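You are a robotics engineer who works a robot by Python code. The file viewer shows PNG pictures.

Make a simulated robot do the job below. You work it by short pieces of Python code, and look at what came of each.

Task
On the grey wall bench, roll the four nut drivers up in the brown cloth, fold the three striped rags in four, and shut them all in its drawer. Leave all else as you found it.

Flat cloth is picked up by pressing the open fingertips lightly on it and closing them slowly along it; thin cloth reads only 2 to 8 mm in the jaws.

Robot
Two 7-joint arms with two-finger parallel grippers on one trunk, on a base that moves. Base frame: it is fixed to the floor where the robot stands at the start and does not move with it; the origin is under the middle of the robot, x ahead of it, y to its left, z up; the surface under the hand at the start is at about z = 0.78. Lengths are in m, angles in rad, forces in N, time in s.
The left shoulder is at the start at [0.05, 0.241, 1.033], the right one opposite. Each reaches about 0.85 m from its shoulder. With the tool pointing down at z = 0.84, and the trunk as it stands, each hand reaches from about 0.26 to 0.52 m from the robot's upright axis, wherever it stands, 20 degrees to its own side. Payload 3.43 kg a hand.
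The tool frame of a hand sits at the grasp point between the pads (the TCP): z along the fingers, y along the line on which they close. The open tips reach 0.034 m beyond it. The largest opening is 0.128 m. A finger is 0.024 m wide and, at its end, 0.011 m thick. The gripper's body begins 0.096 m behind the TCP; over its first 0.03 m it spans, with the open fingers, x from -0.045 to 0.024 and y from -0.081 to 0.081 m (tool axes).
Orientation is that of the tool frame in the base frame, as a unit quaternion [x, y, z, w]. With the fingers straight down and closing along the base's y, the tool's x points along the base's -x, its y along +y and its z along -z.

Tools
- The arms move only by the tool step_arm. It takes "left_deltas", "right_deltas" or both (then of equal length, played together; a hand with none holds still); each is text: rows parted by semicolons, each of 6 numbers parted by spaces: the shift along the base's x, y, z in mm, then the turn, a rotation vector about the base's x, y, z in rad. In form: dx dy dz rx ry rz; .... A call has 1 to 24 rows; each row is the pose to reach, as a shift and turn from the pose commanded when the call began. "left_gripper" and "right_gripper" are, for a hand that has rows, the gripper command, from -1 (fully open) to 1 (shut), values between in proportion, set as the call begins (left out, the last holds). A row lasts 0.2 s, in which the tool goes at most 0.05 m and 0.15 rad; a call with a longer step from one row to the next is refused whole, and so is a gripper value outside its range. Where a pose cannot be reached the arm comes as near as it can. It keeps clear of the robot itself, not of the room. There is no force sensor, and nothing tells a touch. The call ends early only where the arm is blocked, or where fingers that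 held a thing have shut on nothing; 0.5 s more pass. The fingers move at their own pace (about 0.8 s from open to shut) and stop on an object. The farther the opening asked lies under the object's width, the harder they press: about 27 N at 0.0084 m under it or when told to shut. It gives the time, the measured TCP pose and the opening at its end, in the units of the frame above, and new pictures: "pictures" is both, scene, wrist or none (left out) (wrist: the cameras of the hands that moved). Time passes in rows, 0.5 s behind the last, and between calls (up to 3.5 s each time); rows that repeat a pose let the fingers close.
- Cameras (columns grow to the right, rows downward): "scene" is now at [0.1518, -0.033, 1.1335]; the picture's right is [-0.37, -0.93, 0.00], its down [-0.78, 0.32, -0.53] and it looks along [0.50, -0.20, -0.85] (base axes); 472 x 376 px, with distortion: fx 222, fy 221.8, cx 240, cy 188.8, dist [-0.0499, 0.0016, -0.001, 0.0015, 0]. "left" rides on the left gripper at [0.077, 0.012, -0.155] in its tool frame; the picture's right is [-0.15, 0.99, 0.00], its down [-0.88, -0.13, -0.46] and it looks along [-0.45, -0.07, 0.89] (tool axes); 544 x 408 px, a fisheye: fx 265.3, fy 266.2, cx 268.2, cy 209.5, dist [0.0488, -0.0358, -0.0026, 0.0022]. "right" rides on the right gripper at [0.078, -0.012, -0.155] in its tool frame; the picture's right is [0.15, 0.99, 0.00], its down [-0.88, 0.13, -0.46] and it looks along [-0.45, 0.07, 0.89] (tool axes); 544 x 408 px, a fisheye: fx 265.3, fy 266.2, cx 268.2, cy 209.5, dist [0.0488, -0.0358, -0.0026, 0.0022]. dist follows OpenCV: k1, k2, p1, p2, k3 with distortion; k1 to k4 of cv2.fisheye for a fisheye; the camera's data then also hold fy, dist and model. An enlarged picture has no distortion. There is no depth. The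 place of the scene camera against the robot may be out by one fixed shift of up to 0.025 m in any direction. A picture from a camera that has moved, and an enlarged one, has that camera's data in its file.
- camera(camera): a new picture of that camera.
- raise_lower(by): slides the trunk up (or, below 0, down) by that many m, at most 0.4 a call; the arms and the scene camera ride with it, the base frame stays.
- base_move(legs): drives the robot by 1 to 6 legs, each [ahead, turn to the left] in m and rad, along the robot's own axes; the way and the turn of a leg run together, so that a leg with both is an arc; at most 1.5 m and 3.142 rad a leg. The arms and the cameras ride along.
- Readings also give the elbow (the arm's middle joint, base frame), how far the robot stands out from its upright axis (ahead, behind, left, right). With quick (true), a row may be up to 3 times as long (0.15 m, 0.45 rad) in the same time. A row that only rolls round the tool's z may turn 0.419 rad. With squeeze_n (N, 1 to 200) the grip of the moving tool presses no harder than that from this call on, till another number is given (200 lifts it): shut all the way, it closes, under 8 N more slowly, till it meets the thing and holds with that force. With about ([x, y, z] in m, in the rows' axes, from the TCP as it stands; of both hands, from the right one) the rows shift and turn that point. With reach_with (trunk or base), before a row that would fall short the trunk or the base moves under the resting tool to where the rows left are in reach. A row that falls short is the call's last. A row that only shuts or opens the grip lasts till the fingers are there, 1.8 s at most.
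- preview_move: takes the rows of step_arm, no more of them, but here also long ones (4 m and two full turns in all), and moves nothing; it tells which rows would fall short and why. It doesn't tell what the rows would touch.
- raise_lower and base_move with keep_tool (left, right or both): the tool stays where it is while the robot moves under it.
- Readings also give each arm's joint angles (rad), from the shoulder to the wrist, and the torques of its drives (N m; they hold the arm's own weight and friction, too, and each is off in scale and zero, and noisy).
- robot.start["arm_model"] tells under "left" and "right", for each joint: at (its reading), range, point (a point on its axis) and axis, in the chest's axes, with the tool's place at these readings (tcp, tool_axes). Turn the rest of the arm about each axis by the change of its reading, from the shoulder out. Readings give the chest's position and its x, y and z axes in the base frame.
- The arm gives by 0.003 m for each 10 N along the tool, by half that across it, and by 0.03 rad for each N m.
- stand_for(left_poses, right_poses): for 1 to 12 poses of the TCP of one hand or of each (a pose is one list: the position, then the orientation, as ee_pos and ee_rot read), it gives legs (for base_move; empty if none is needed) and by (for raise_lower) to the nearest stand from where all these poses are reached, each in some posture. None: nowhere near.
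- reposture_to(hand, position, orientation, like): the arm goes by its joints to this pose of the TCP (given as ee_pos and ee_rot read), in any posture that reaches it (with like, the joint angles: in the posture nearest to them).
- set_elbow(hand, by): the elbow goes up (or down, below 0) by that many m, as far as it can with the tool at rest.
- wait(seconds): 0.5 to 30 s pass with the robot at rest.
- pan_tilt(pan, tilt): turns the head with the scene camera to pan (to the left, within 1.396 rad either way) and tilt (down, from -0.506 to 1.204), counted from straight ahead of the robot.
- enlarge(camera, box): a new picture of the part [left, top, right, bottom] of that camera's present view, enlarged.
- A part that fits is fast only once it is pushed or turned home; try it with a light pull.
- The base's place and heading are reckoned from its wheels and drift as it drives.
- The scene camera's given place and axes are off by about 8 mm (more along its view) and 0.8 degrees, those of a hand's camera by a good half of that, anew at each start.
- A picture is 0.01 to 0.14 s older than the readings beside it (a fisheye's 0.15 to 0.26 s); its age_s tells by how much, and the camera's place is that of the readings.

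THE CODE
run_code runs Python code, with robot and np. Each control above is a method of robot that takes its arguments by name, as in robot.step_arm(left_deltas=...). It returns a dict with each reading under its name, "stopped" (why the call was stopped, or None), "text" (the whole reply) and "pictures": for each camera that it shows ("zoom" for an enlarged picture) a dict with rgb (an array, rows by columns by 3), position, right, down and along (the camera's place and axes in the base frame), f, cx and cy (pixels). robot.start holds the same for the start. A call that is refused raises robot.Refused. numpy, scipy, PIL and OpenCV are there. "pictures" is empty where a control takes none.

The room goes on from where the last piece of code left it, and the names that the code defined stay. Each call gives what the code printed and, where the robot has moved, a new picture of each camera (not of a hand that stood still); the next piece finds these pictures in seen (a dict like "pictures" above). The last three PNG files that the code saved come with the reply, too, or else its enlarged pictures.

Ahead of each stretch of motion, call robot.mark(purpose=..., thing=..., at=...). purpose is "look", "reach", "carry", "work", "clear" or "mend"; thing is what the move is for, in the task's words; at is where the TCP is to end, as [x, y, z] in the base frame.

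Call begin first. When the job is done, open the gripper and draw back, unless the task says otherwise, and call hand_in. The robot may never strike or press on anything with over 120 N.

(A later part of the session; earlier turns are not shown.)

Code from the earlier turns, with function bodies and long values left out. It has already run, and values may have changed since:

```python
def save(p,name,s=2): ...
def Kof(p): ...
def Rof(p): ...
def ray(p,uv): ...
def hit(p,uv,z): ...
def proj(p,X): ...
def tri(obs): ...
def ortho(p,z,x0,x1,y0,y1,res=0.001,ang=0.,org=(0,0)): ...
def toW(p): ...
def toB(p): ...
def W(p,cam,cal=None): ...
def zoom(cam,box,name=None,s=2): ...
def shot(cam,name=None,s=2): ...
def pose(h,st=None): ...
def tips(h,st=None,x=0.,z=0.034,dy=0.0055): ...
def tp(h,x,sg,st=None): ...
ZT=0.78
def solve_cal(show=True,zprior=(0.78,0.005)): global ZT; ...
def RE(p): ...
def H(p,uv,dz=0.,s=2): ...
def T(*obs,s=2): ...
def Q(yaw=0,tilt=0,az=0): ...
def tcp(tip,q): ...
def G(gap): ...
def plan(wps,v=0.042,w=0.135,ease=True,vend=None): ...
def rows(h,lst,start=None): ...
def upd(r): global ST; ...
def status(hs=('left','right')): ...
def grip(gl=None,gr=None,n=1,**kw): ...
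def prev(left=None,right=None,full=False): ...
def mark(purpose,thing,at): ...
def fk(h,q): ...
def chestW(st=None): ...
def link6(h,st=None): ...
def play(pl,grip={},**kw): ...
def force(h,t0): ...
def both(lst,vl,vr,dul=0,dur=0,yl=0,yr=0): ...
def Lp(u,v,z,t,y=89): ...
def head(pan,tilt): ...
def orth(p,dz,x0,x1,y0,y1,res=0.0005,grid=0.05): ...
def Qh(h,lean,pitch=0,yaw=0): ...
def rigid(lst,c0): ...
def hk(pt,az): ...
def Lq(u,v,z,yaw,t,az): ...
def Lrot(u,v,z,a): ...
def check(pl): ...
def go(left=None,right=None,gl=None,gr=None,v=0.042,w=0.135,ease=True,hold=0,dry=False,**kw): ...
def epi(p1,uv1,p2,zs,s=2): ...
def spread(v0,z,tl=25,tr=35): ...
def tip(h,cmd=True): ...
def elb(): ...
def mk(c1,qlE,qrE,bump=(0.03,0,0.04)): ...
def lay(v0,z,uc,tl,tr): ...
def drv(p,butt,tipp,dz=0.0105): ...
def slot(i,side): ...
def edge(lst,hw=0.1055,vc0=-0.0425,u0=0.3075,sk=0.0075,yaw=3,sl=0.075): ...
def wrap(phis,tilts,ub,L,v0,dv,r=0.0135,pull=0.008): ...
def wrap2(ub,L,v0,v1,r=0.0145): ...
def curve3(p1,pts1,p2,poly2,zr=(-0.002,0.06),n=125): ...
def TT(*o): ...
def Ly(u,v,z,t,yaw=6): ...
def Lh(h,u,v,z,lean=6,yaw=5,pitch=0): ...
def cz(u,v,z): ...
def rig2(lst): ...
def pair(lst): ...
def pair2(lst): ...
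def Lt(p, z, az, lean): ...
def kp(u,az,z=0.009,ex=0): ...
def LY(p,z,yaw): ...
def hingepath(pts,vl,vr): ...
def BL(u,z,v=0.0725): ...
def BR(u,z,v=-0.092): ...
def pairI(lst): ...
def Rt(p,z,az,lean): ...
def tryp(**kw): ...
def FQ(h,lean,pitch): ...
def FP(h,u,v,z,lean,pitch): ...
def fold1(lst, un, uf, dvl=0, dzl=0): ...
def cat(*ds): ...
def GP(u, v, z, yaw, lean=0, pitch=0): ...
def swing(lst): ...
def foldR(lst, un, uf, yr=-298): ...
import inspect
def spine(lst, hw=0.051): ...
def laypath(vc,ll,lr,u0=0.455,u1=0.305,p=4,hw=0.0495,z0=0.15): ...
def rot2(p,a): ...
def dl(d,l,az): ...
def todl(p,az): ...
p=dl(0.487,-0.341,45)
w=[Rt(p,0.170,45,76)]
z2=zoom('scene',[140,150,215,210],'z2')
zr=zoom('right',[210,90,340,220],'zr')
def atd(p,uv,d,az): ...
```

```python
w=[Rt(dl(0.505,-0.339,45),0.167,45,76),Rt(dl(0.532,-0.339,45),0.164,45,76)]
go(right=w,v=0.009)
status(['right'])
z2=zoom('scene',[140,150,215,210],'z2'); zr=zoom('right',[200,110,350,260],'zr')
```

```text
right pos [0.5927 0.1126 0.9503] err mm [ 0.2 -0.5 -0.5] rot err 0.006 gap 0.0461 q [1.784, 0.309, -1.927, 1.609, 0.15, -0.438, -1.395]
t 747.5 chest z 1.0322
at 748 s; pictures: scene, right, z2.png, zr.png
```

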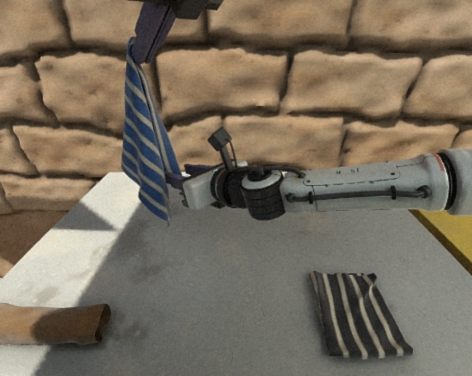

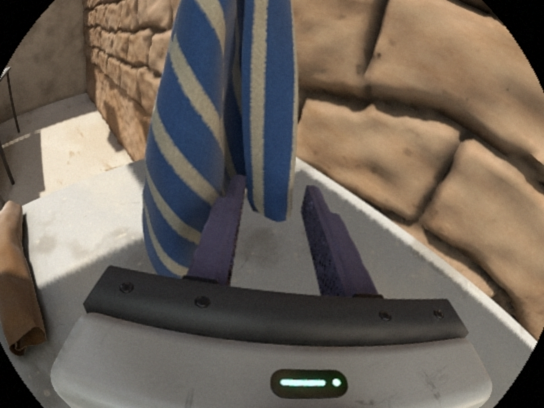

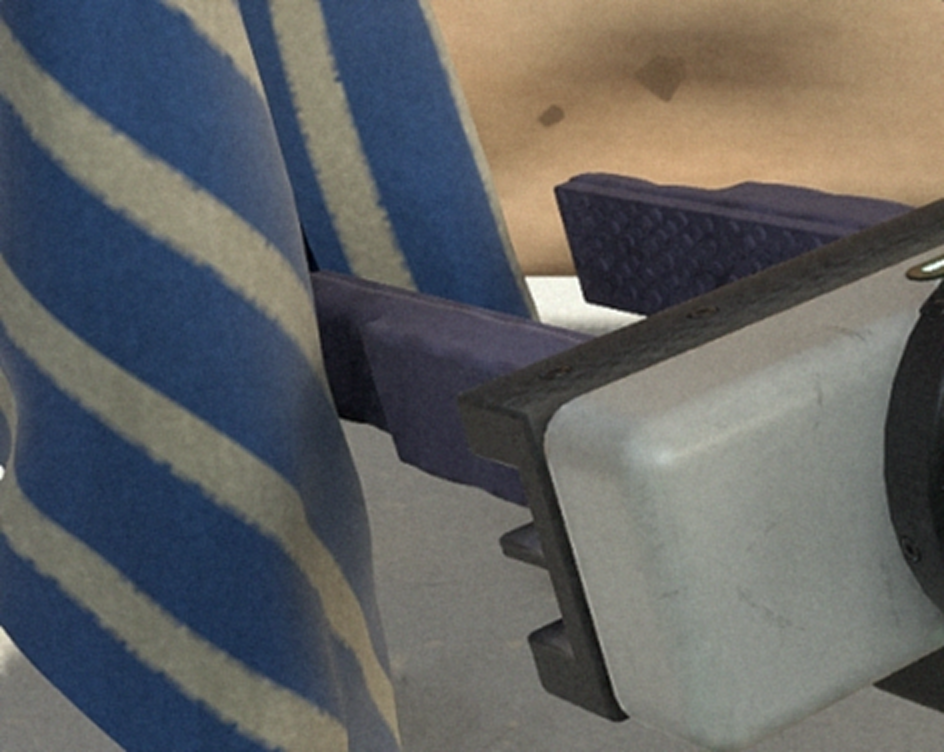

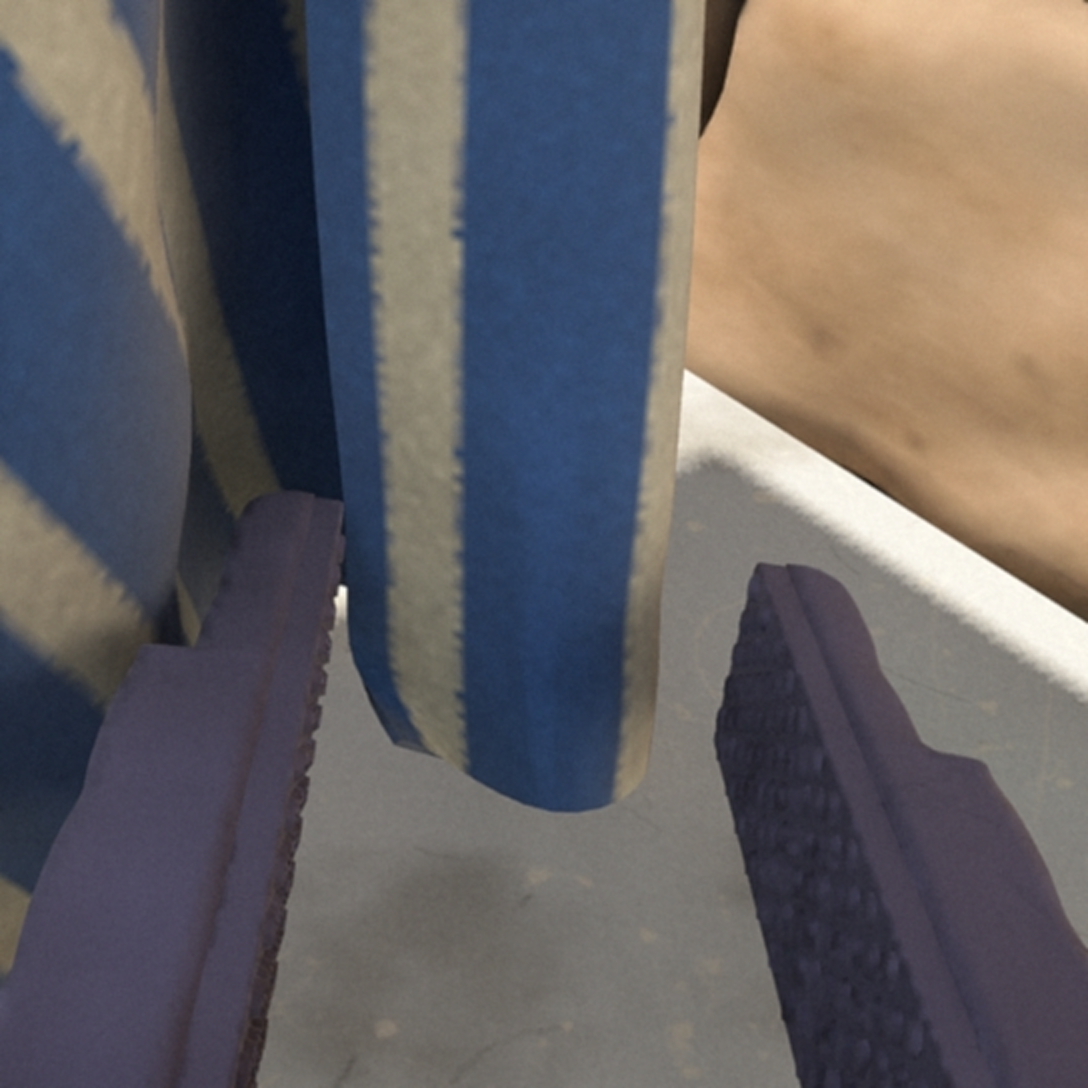

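```python
for nm,uv,z in (('tip',(395,743),0.150),('hem',(350,640),0.159),('bot',(565,812),0.1455),('s2',(630,795),0.147)):
    q=H(zr,uv,z)[0].copy();q[2]-=ZT;print(nm,todl(q,45))
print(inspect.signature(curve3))
out=curve3(z2,[(240,0),(283,140),(322,250)],zr,[(306,0),(318,200),(335,400),(345,560),(350,640)],zr=(0.12,0.3))
print(out)
```

```text
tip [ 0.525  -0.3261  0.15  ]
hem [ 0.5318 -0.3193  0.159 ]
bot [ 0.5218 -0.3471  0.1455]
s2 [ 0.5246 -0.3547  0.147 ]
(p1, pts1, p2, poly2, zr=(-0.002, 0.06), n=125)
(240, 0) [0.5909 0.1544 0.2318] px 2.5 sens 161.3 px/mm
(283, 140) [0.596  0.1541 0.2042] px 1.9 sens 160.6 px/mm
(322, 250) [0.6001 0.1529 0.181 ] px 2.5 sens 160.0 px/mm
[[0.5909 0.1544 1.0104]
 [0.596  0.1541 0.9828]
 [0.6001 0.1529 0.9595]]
at 748 s; pictures: none, as the robot has not moved
```

```python
mark('work','blue striped rag',(0.597,0.117,ZT+0.172))
go(right=[Rt(dl(0.538,-0.339,45),0.163,48,76)],v=0.009)
grip(gr=0,squeeze_n=200,n=5)
status(['right'])
z2=zoom('scene',[140,150,215,210],'z2'); zr=zoom('right',[200,110,350,260],'zr')
```

```text
right pos [0.5981 0.1157 0.9494] err mm [ 0.  -0.5 -0.4] rot err 0.006 gap 0.0029 q [1.772, 0.309, -1.922, 1.555, 0.131, -0.339, -1.403]
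t 750.2 chest z 1.0322
at 750 s; pictures: scene, right, z2.png, zr.png
```

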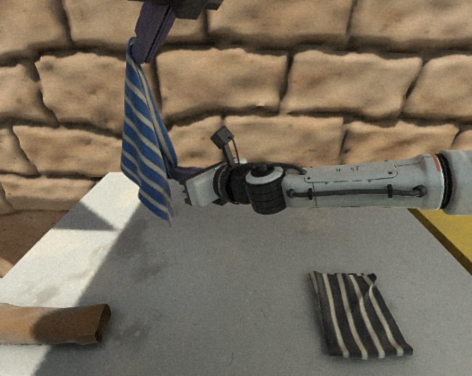

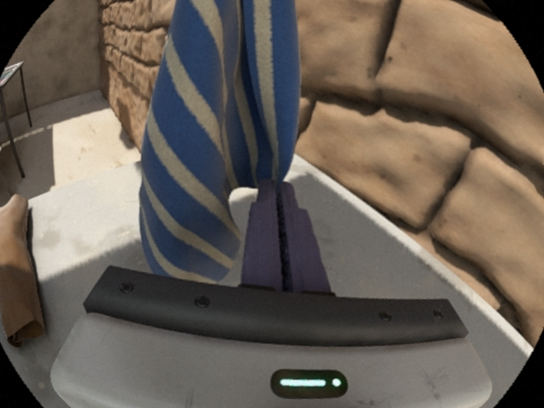

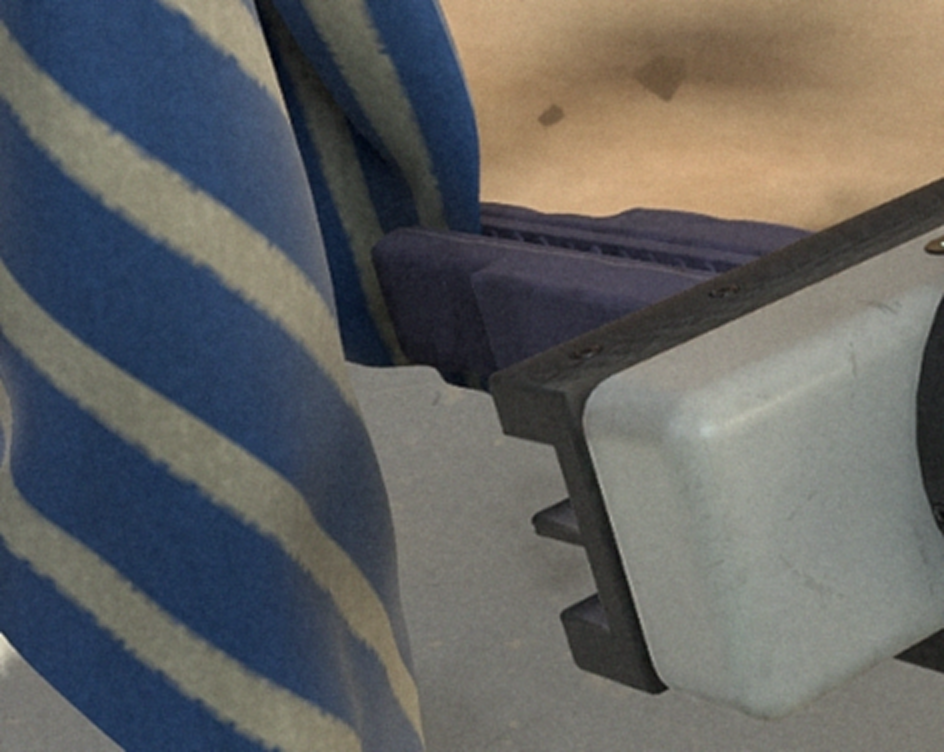

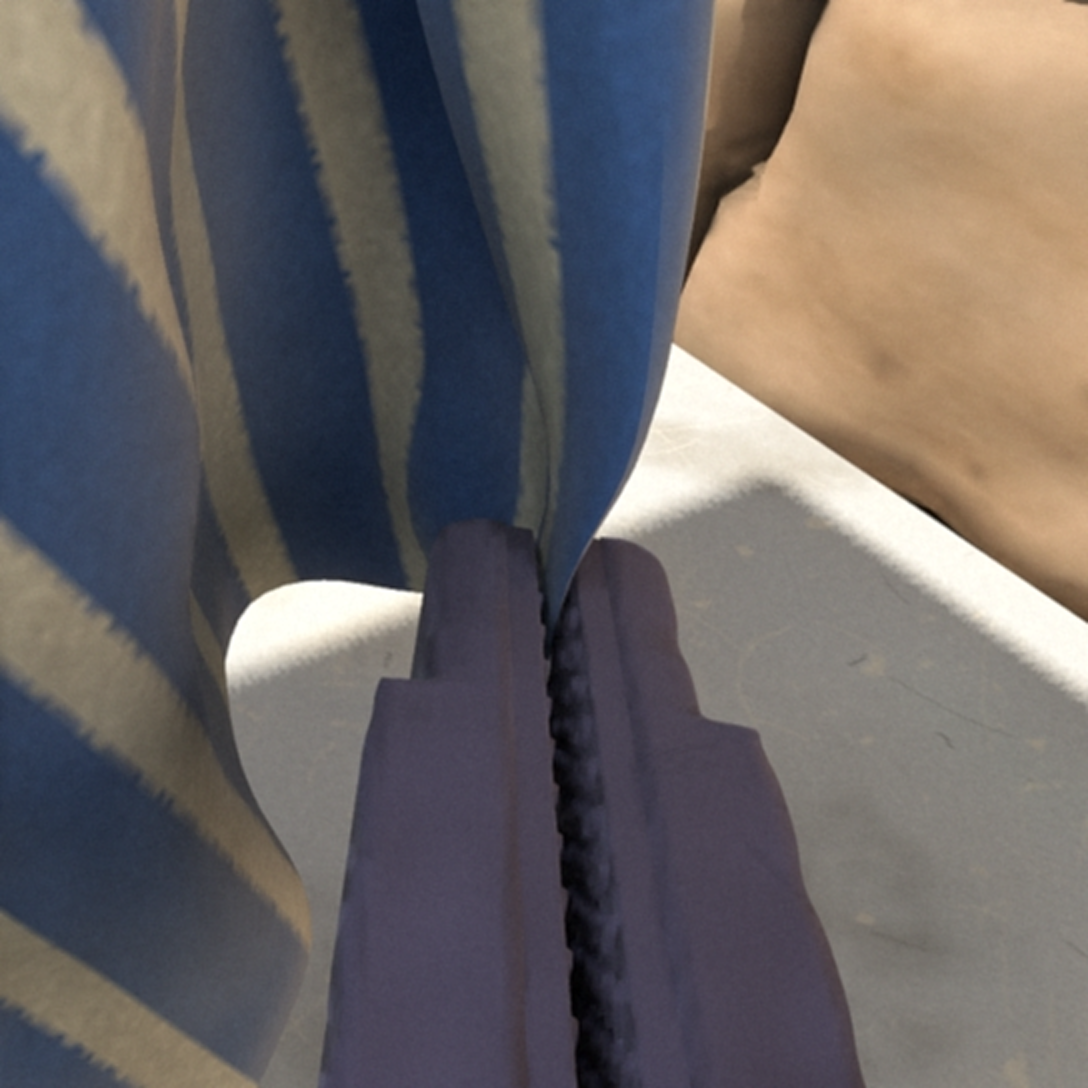

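```python
def foldV(lst,vl,vr,yl=270,yr=-90):
    # (u,z,pitch,leanL,leanR)
    return dict(left=[GP(u,vl,z,yl,ll,p) for u,z,p,ll,lr in lst],right=[GP(u,vr,z,yr,lr,p) for u,z,p,ll,lr in lst])
sp=dict(left=[GP(0.55,0.15,0.36,245,-20,42),GP(0.51,0.15,0.32,262,10,35)],right=[Rt((0.565,0.035),0.19,55,68),GP(0.51,-0.05,0.25,-105,-40,30)])
e=foldV([(0.48,0.30,20,28,-25)],0.15,-0.08)
print(tryp(**cat(sp,e),v=0.04)[:300])
f=foldV([(0.46,0.26,18,25,-22),(0.31,0.135,8,20,-15),(0.36,0.12,-5,18,-12),(0.43,0.06,-18,15,-10),(0.45,0.012,-25,12,-8)],0.15,-0.085)
print(tryp(**cat(sp,e,f),v=0.08,w=0.25)[:300])
```

```text
OK
OK
at 750 s; pictures: scene
```

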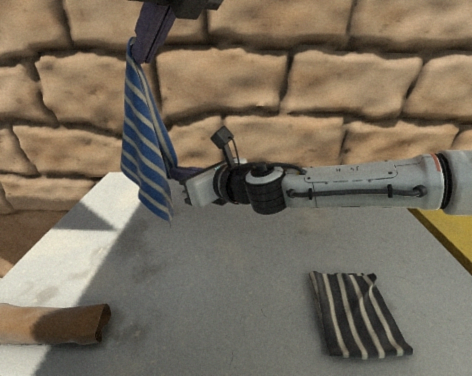

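```python
mark('work','blue striped rag',(0.47,-0.095,ZT+0.33))
go(**cat(sp,e),v=0.025,w=0.1)
status(); elb()
ps=shot('scene','s'); pl=shot('left','l'); pr=shot('right','r')
```

```text
left pos [0.4686 0.1649 1.1074] err mm [ 0.2 -0.1  0.6] rot err 0.005 gap 0.0018 q [2.381, 0.819, -1.817, 1.585, -0.946, 1.325, 2.452]
right pos [ 0.4679 -0.0945  1.1072] err mm [-0.4 -1.  -0.3] rot err 0.002 gap 0.0029 q [2.632, 0.545, -2.183, 1.562, -0.677, 1.117, -0.728]
t 754.5 chest z 1.0313
elbows [0.1795 0.4565 1.191 ] [ 0.1649 -0.3856  1.264 ]
at 756 s; pictures: scene, right, left, s.png, l.png, r.png
```

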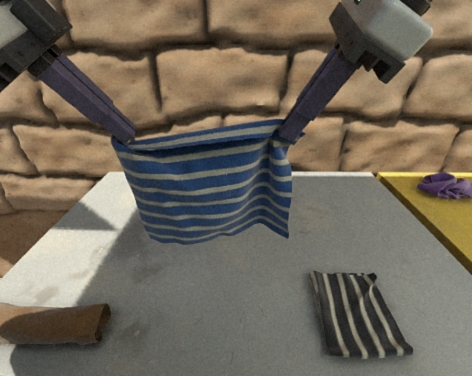

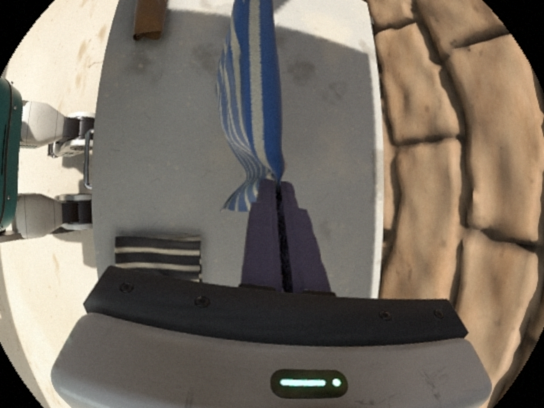

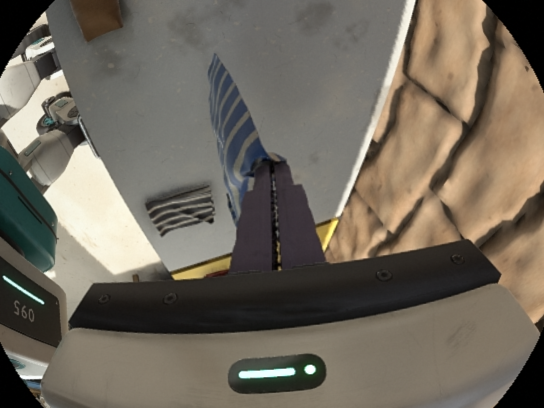

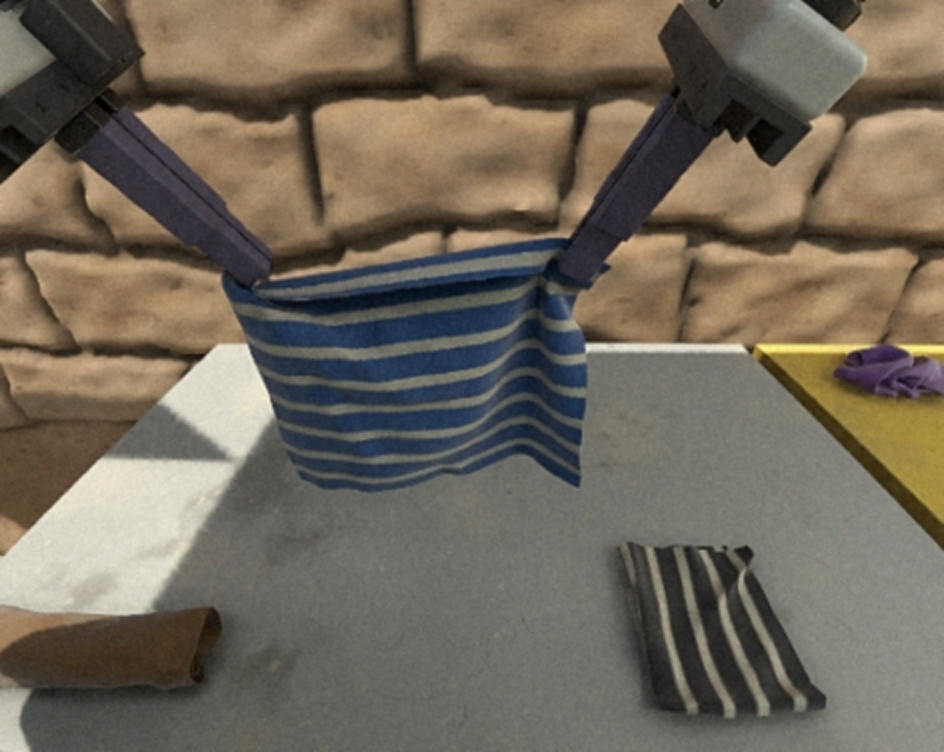

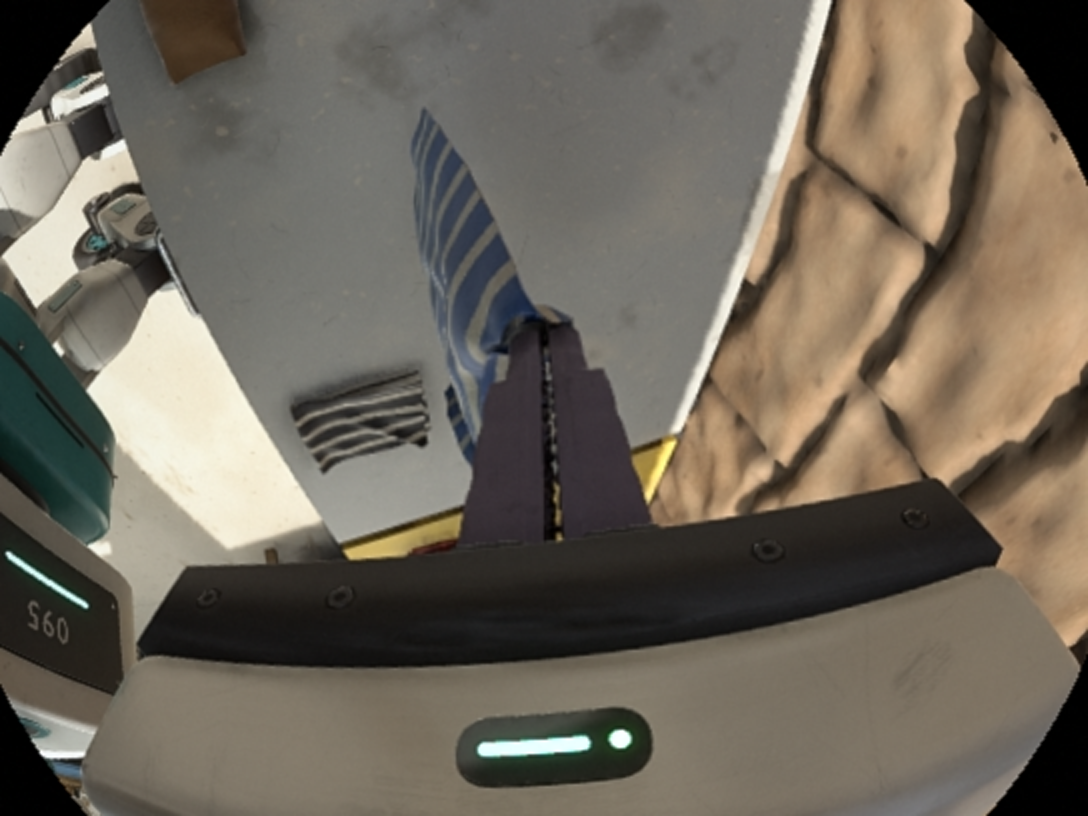

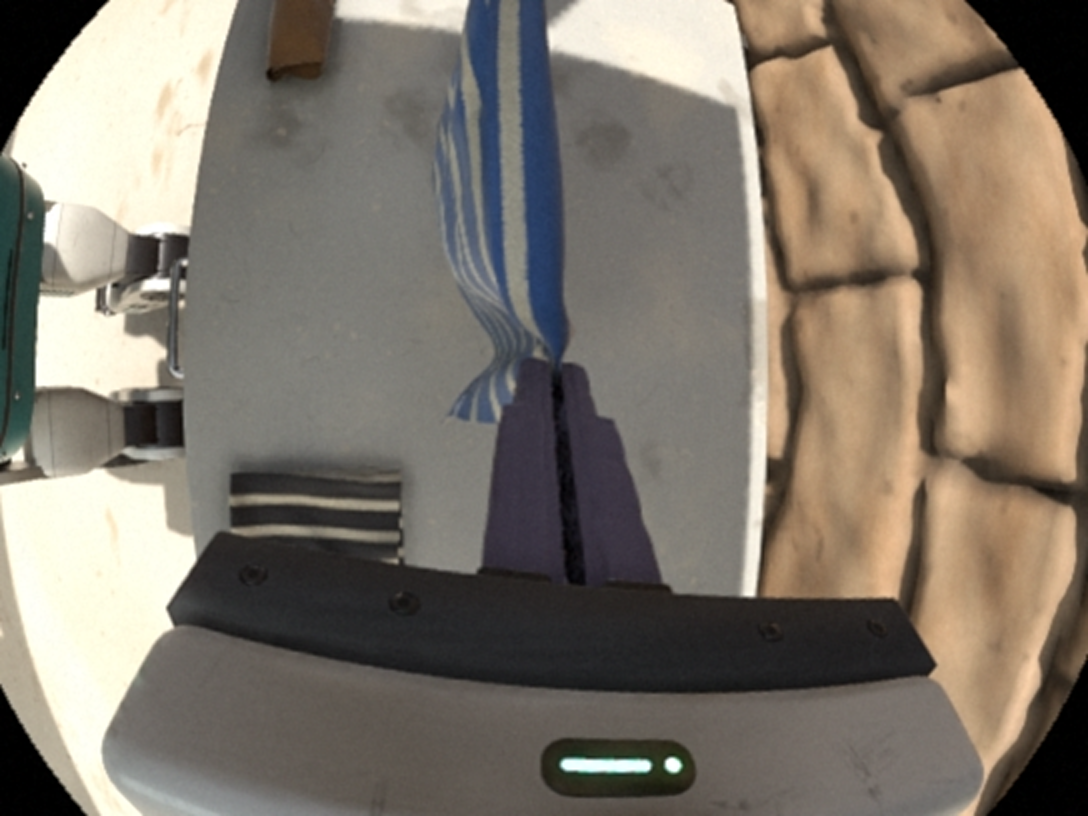

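```python
z1=zoom('scene',[100,100,320,260],'z1'); z2=zoom('scene',[250,105,320,165],'z2'); z3=zoom('scene',[95,115,165,175],'z3')
print(TT((ps,(303,480)),(pl,(425,107))),TT((ps,(579,487)),(pr,(449,415))))
```

```text
(array([0.4861, 0.1692, 0.0787]), array([1.6, 1.6])) (array([ 0.4926, -0.1074,  0.0658]), array([5.9, 5.9]))
at 756 s; pictures: z1.png, z2.png, z3.png
```

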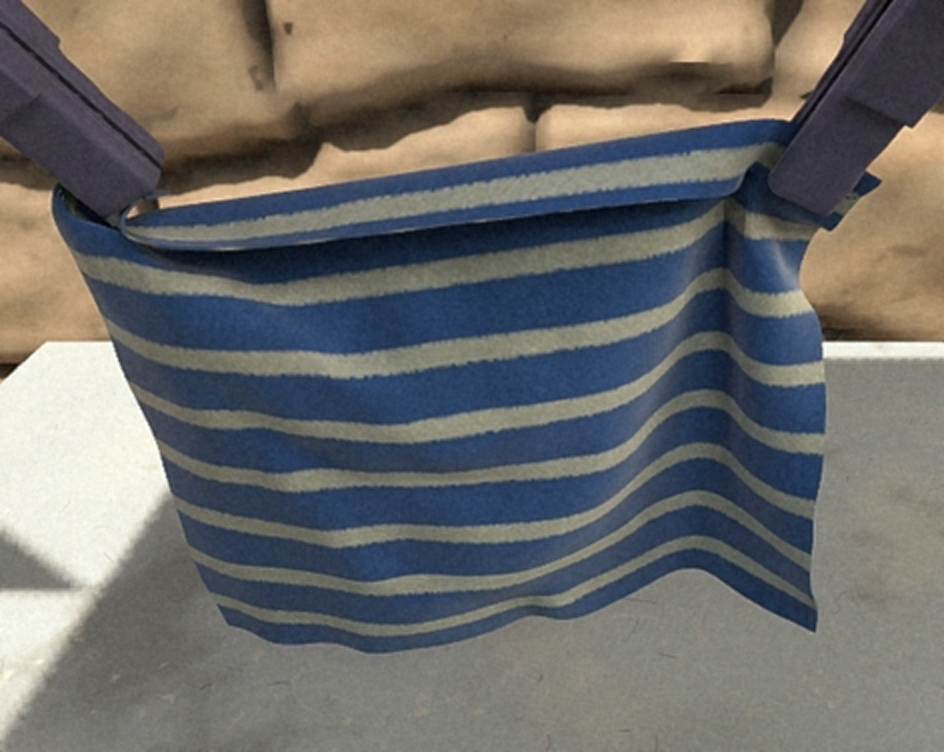

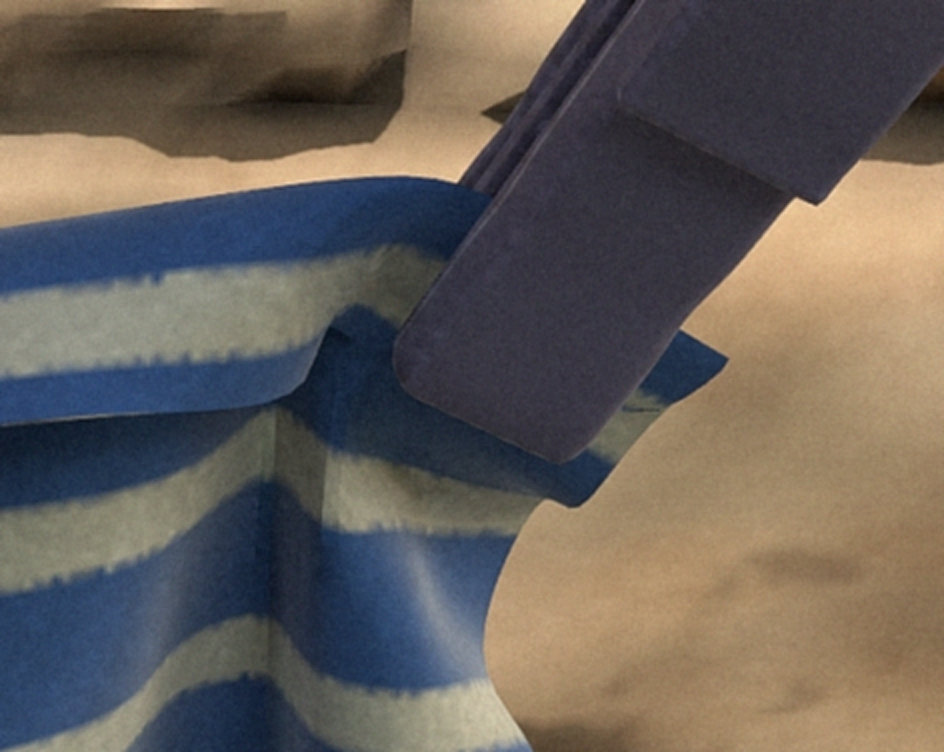

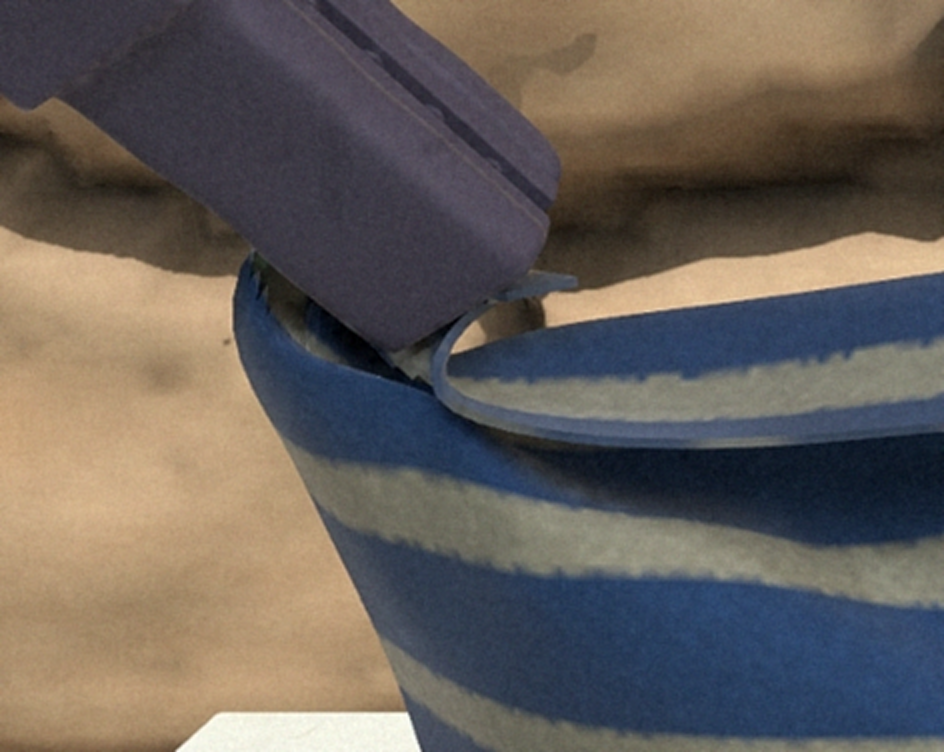

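```python
for uv in ((500,265),(500,345),(500,412),(500,470),(500,530),(500,582),(500,612),(500,625)):
    print(uv,atd(z1,uv,0.48,0))
for uv in ((820,225),(815,303),(823,375),(823,445),(815,508),(812,563),(815,612),(817,632)):
    print(uv,atd(z1,uv,0.48,0))
for uv in ((75,262),(108,330),(130,392),(160,445),(175,505),(192,558),(218,610),(226,625)):
    print(uv,atd(z1,uv,0.485,0))
pr=shot('right','r');ps=shot('scene')
print(TT((z1,(817,632)),(pr,(449,415))))
```

```text
(500, 265) [0.48   0.0254 0.2693]
(500, 345) [0.48   0.0275 0.2366]
(500, 412) [0.48   0.0295 0.2065]
(500, 470) [0.48   0.0314 0.1781]
(500, 530) [0.48   0.0335 0.1462]
(500, 582) [0.48   0.0354 0.1163]
(500, 612) [0.48   0.0367 0.0979]
(500, 625) [0.48   0.0372 0.0896]
(820, 225) [ 0.48   -0.0889  0.2839]
(815, 303) [ 0.48   -0.0906  0.2536]
(823, 375) [ 0.48   -0.0972  0.2228]
(823, 445) [ 0.48   -0.1011  0.19  ]
(815, 508) [ 0.48   -0.1015  0.1576]
(812, 563) [ 0.48   -0.1037  0.1269]
(815, 612) [ 0.48   -0.1084  0.0972]
(817, 632) [ 0.48   -0.1108  0.0845]
(75, 262) [0.485  0.1823 0.2691]
(108, 330) [0.485  0.1782 0.2412]
(130, 392) [0.485  0.1775 0.2135]
(160, 445) [0.485  0.1721 0.1879]
(175, 505) [0.485  0.1738 0.1567]
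(192, 558) [0.485  0.1737 0.1267]
(218, 610) [0.485  0.1692 0.0949]
(226, 625) [0.485  0.1677 0.0852]
(array([ 0.4899, -0.1072,  0.0766]), array([6.4, 6.4]))
at 756 s; pictures: r.png
```

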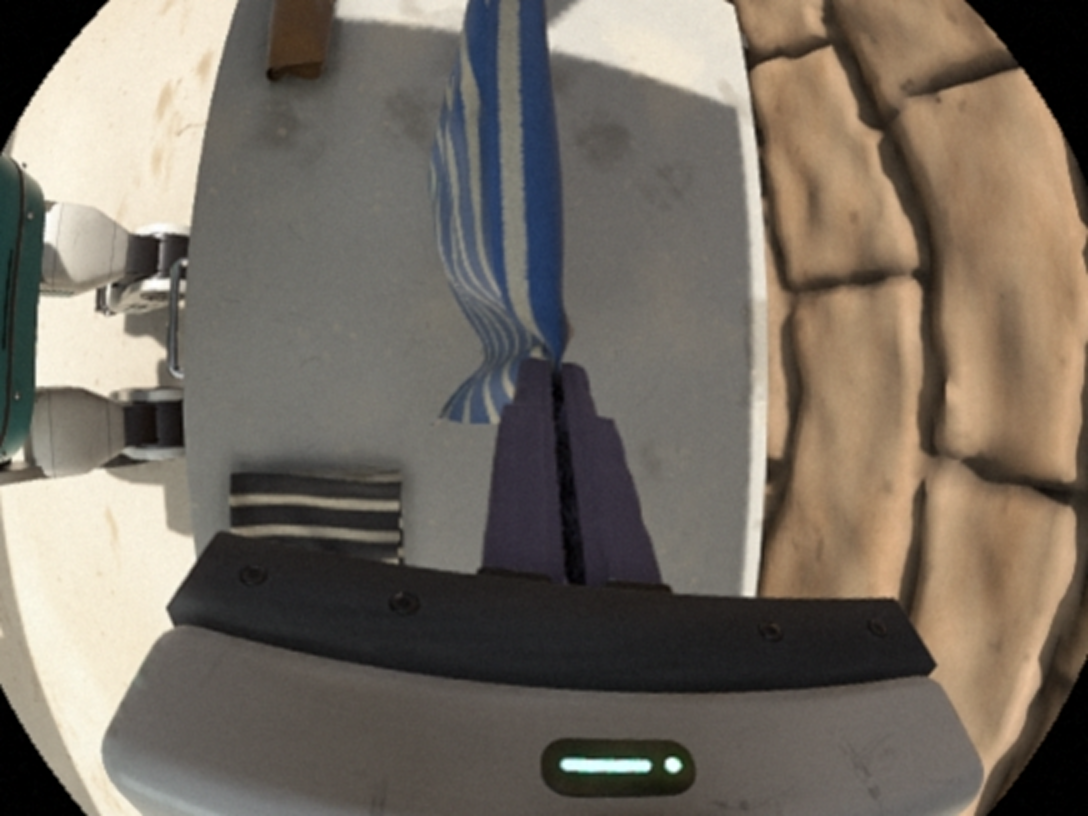

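```python
f=foldV([(0.50,0.255,18,25,-10),(0.485,0.215,16,22,-2),(0.42,0.175,14,20,0),(0.355,0.135,10,18,0),(0.295,0.10,6,16,0)],0.152,-0.088)
print(tryp(**f,v=0.025))
go(**f,v=0.022)
head(0,0.85)
status(); elb()
ps=shot('scene','s'); pl=shot('left','l'); pr=shot('right','r')
```

```text
OK
left pos [0.2913 0.1619 0.9107] err mm [-0.2  0.6 -0.4] rot err 0.006 gap 0.0018 q [2.37, 1.047, -2.005, 2.37, -1.117, 1.201, 2.806]
right pos [ 0.2912 -0.0883  0.9122] err mm [-0.3 -0.3 -0.2] rot err 0.005 gap 0.0029 q [2.569, 0.424, -2.124, 2.208, -0.918, 1.084, -0.182]
t 761.3 chest z 1.0312
elbows [0.1449 0.5027 1.148 ] [ 0.1874 -0.3513  1.269 ]
at 761 s; pictures: scene, right, left, s.png, l.png, r.png
```

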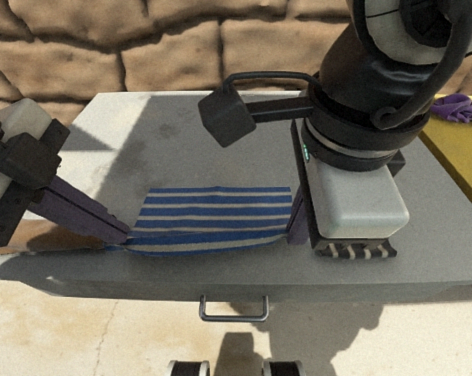

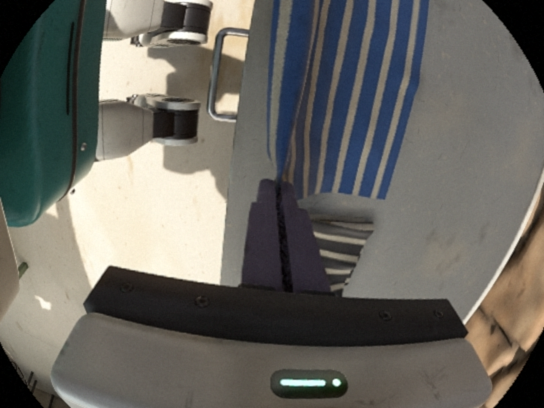

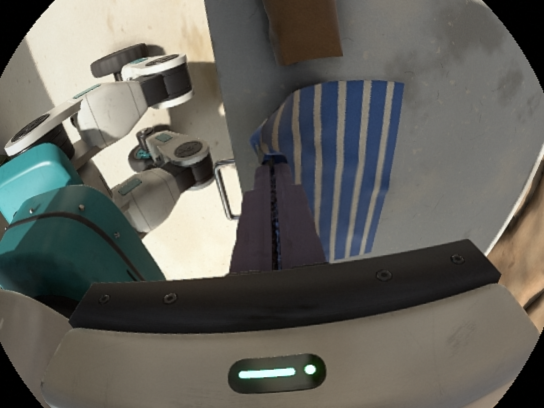

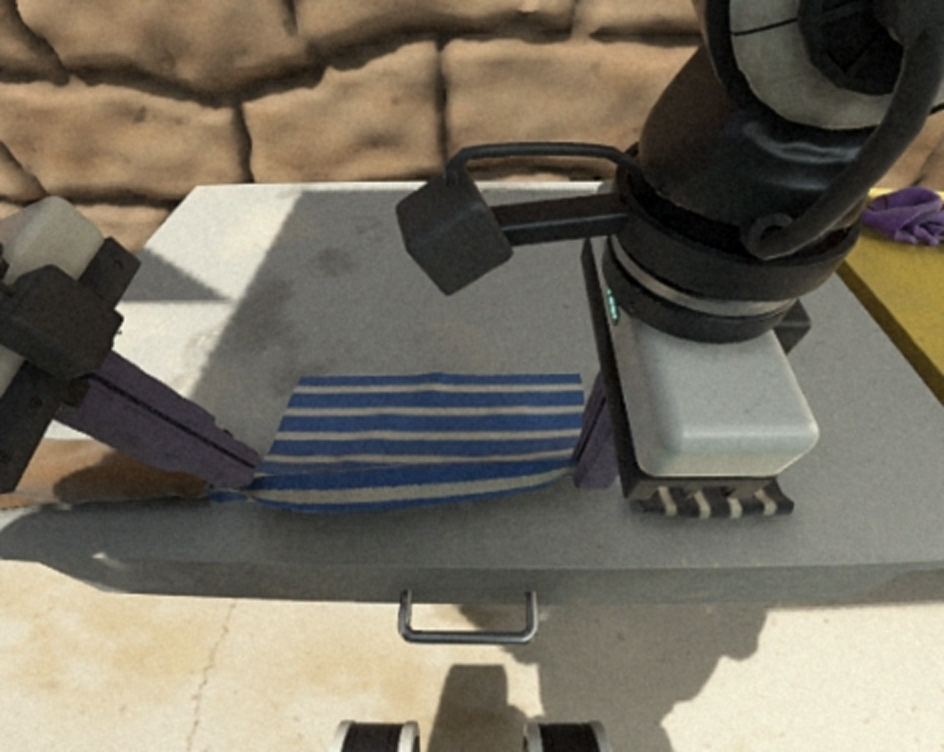

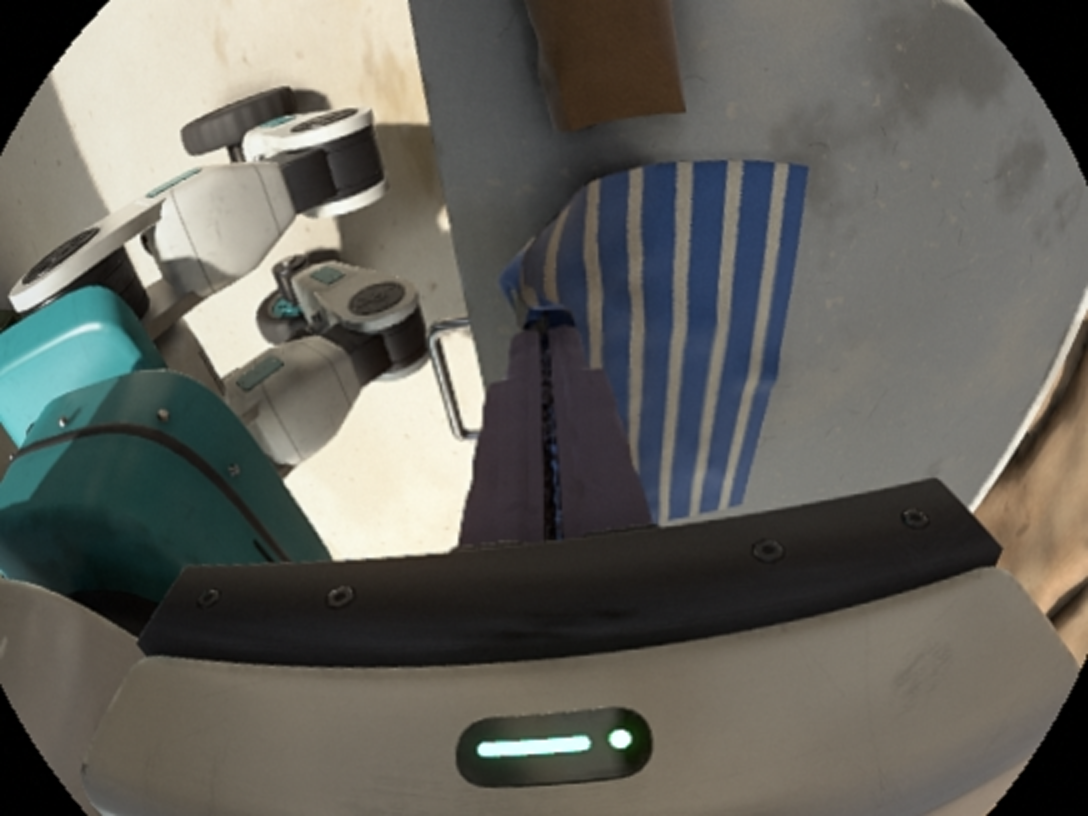

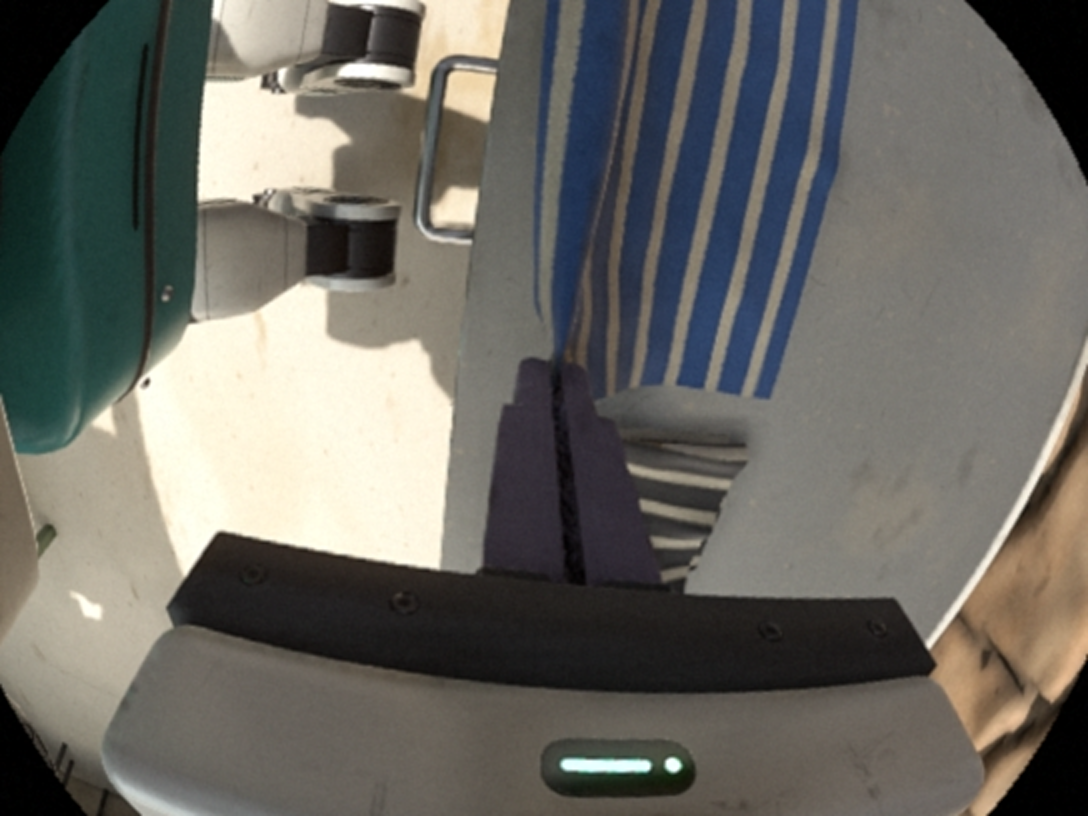

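```python
print(H(ps,(302,377),0.002),H(ps,(581,374),0.002))
print(H(pl,(807,167),0.002),H(pr,(771,399),0.002))
for uv in ((782,165),(735,162),(684,163),(637,168),(594,182)): print(H(pl,uv,0.002))
for uv in ((748,396),(711,390),(670,387),(636,387)): print(H(pr,uv,0.002))
zl=zoom('left',[220,100,330,190],'zl')
```

```text
[[0.465  0.185  0.7806]] [[ 0.4679 -0.1226  0.7806]]
[[0.4616 0.1844 0.7806]] [[ 0.4691 -0.1219  0.7806]]
[[0.4444 0.1859 0.7806]]
[[0.4145 0.1886 0.7806]]
[[0.3848 0.1897 0.7806]]
[[0.3593 0.1892 0.7806]]
[[0.3365 0.1843 0.7806]]
[[ 0.4501 -0.1217  0.7806]]
[[ 0.4213 -0.1205  0.7806]]
[[ 0.3923 -0.1216  0.7806]]
[[ 0.3699 -0.124   0.7806]]
at 761 s; pictures: zl.png
```

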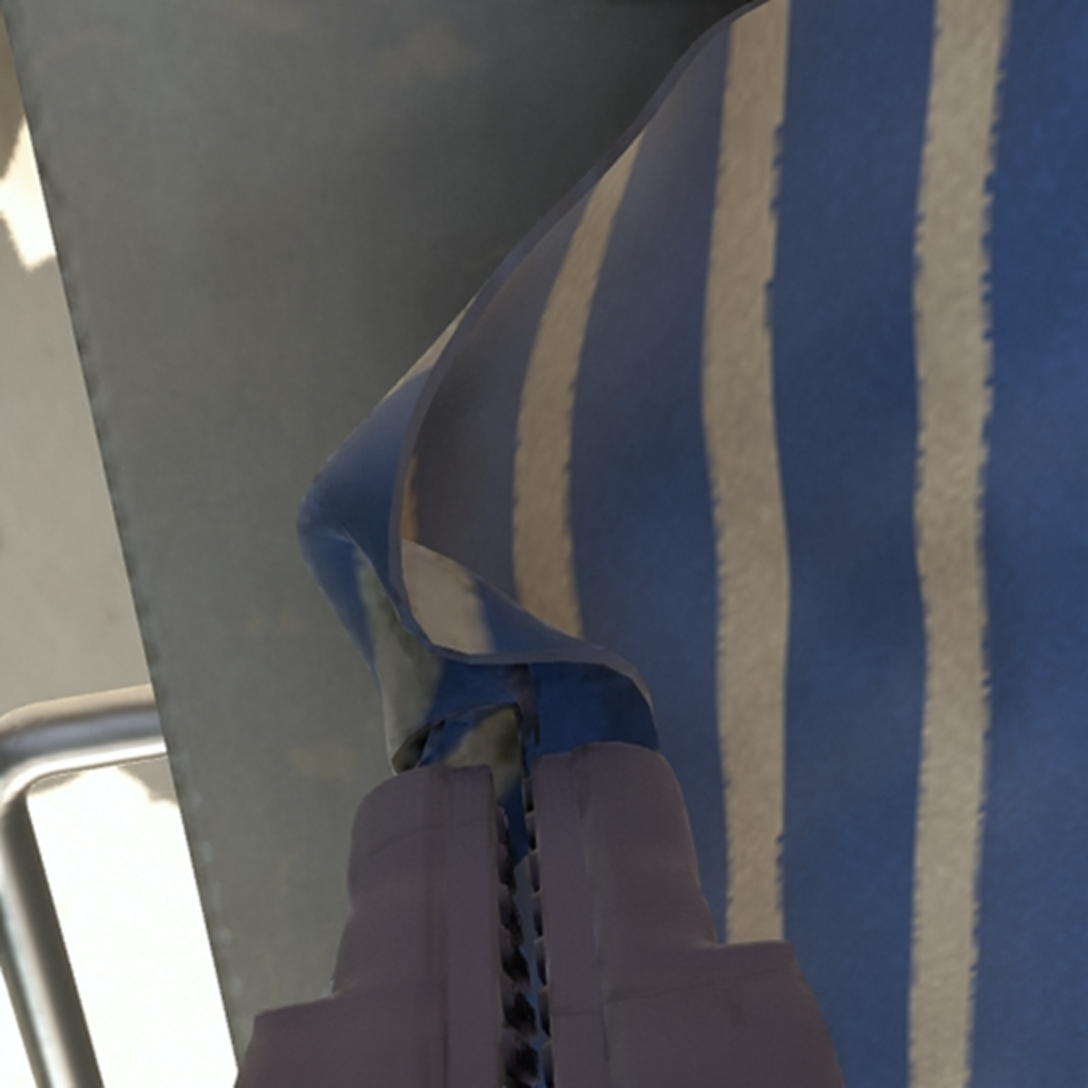

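```python
arc=[(0.305,0.087,4),(0.335,0.080,-4),(0.368,0.070,-13),(0.396,0.046,-21),(0.411,0.015,-26)]
L=[GP(0.336+(u-0.338)*1.1,0.152,0.012+(z-0.012)*1.1,270,14,p) for u,z,p in arc]
Rr=[GP(u,-0.088,z,-90,0,p) for u,z,p in arc]
print(tryp(left=L,right=Rr,v=0.016))
go(left=L,right=Rr,v=0.016)
status(); elb()
ps=shot('scene','s'); pl=shot('left','l'); pr=shot('right','r')
```

```text
OK
left pos [0.4309 0.1596 0.8236] err mm [-0.3  0.2  0.1] rot err 0.002 gap 0.0018 q [1.831, 0.506, -2.037, 1.272, -0.785, 1.56, 2.124]
right pos [ 0.4258 -0.0881  0.8237] err mm [-0.1 -0.1 -0.4] rot err 0.008 gap 0.0029 q [1.913, 0.185, -2.182, 1.18, -0.71, 1.564, -0.827]
t 764.4 chest z 1.0326
elbows [0.2935 0.3785 1.096 ] [ 0.3149 -0.2804  1.125 ]
at 764 s; pictures: scene, right, left, s.png, l.png, r.png
```

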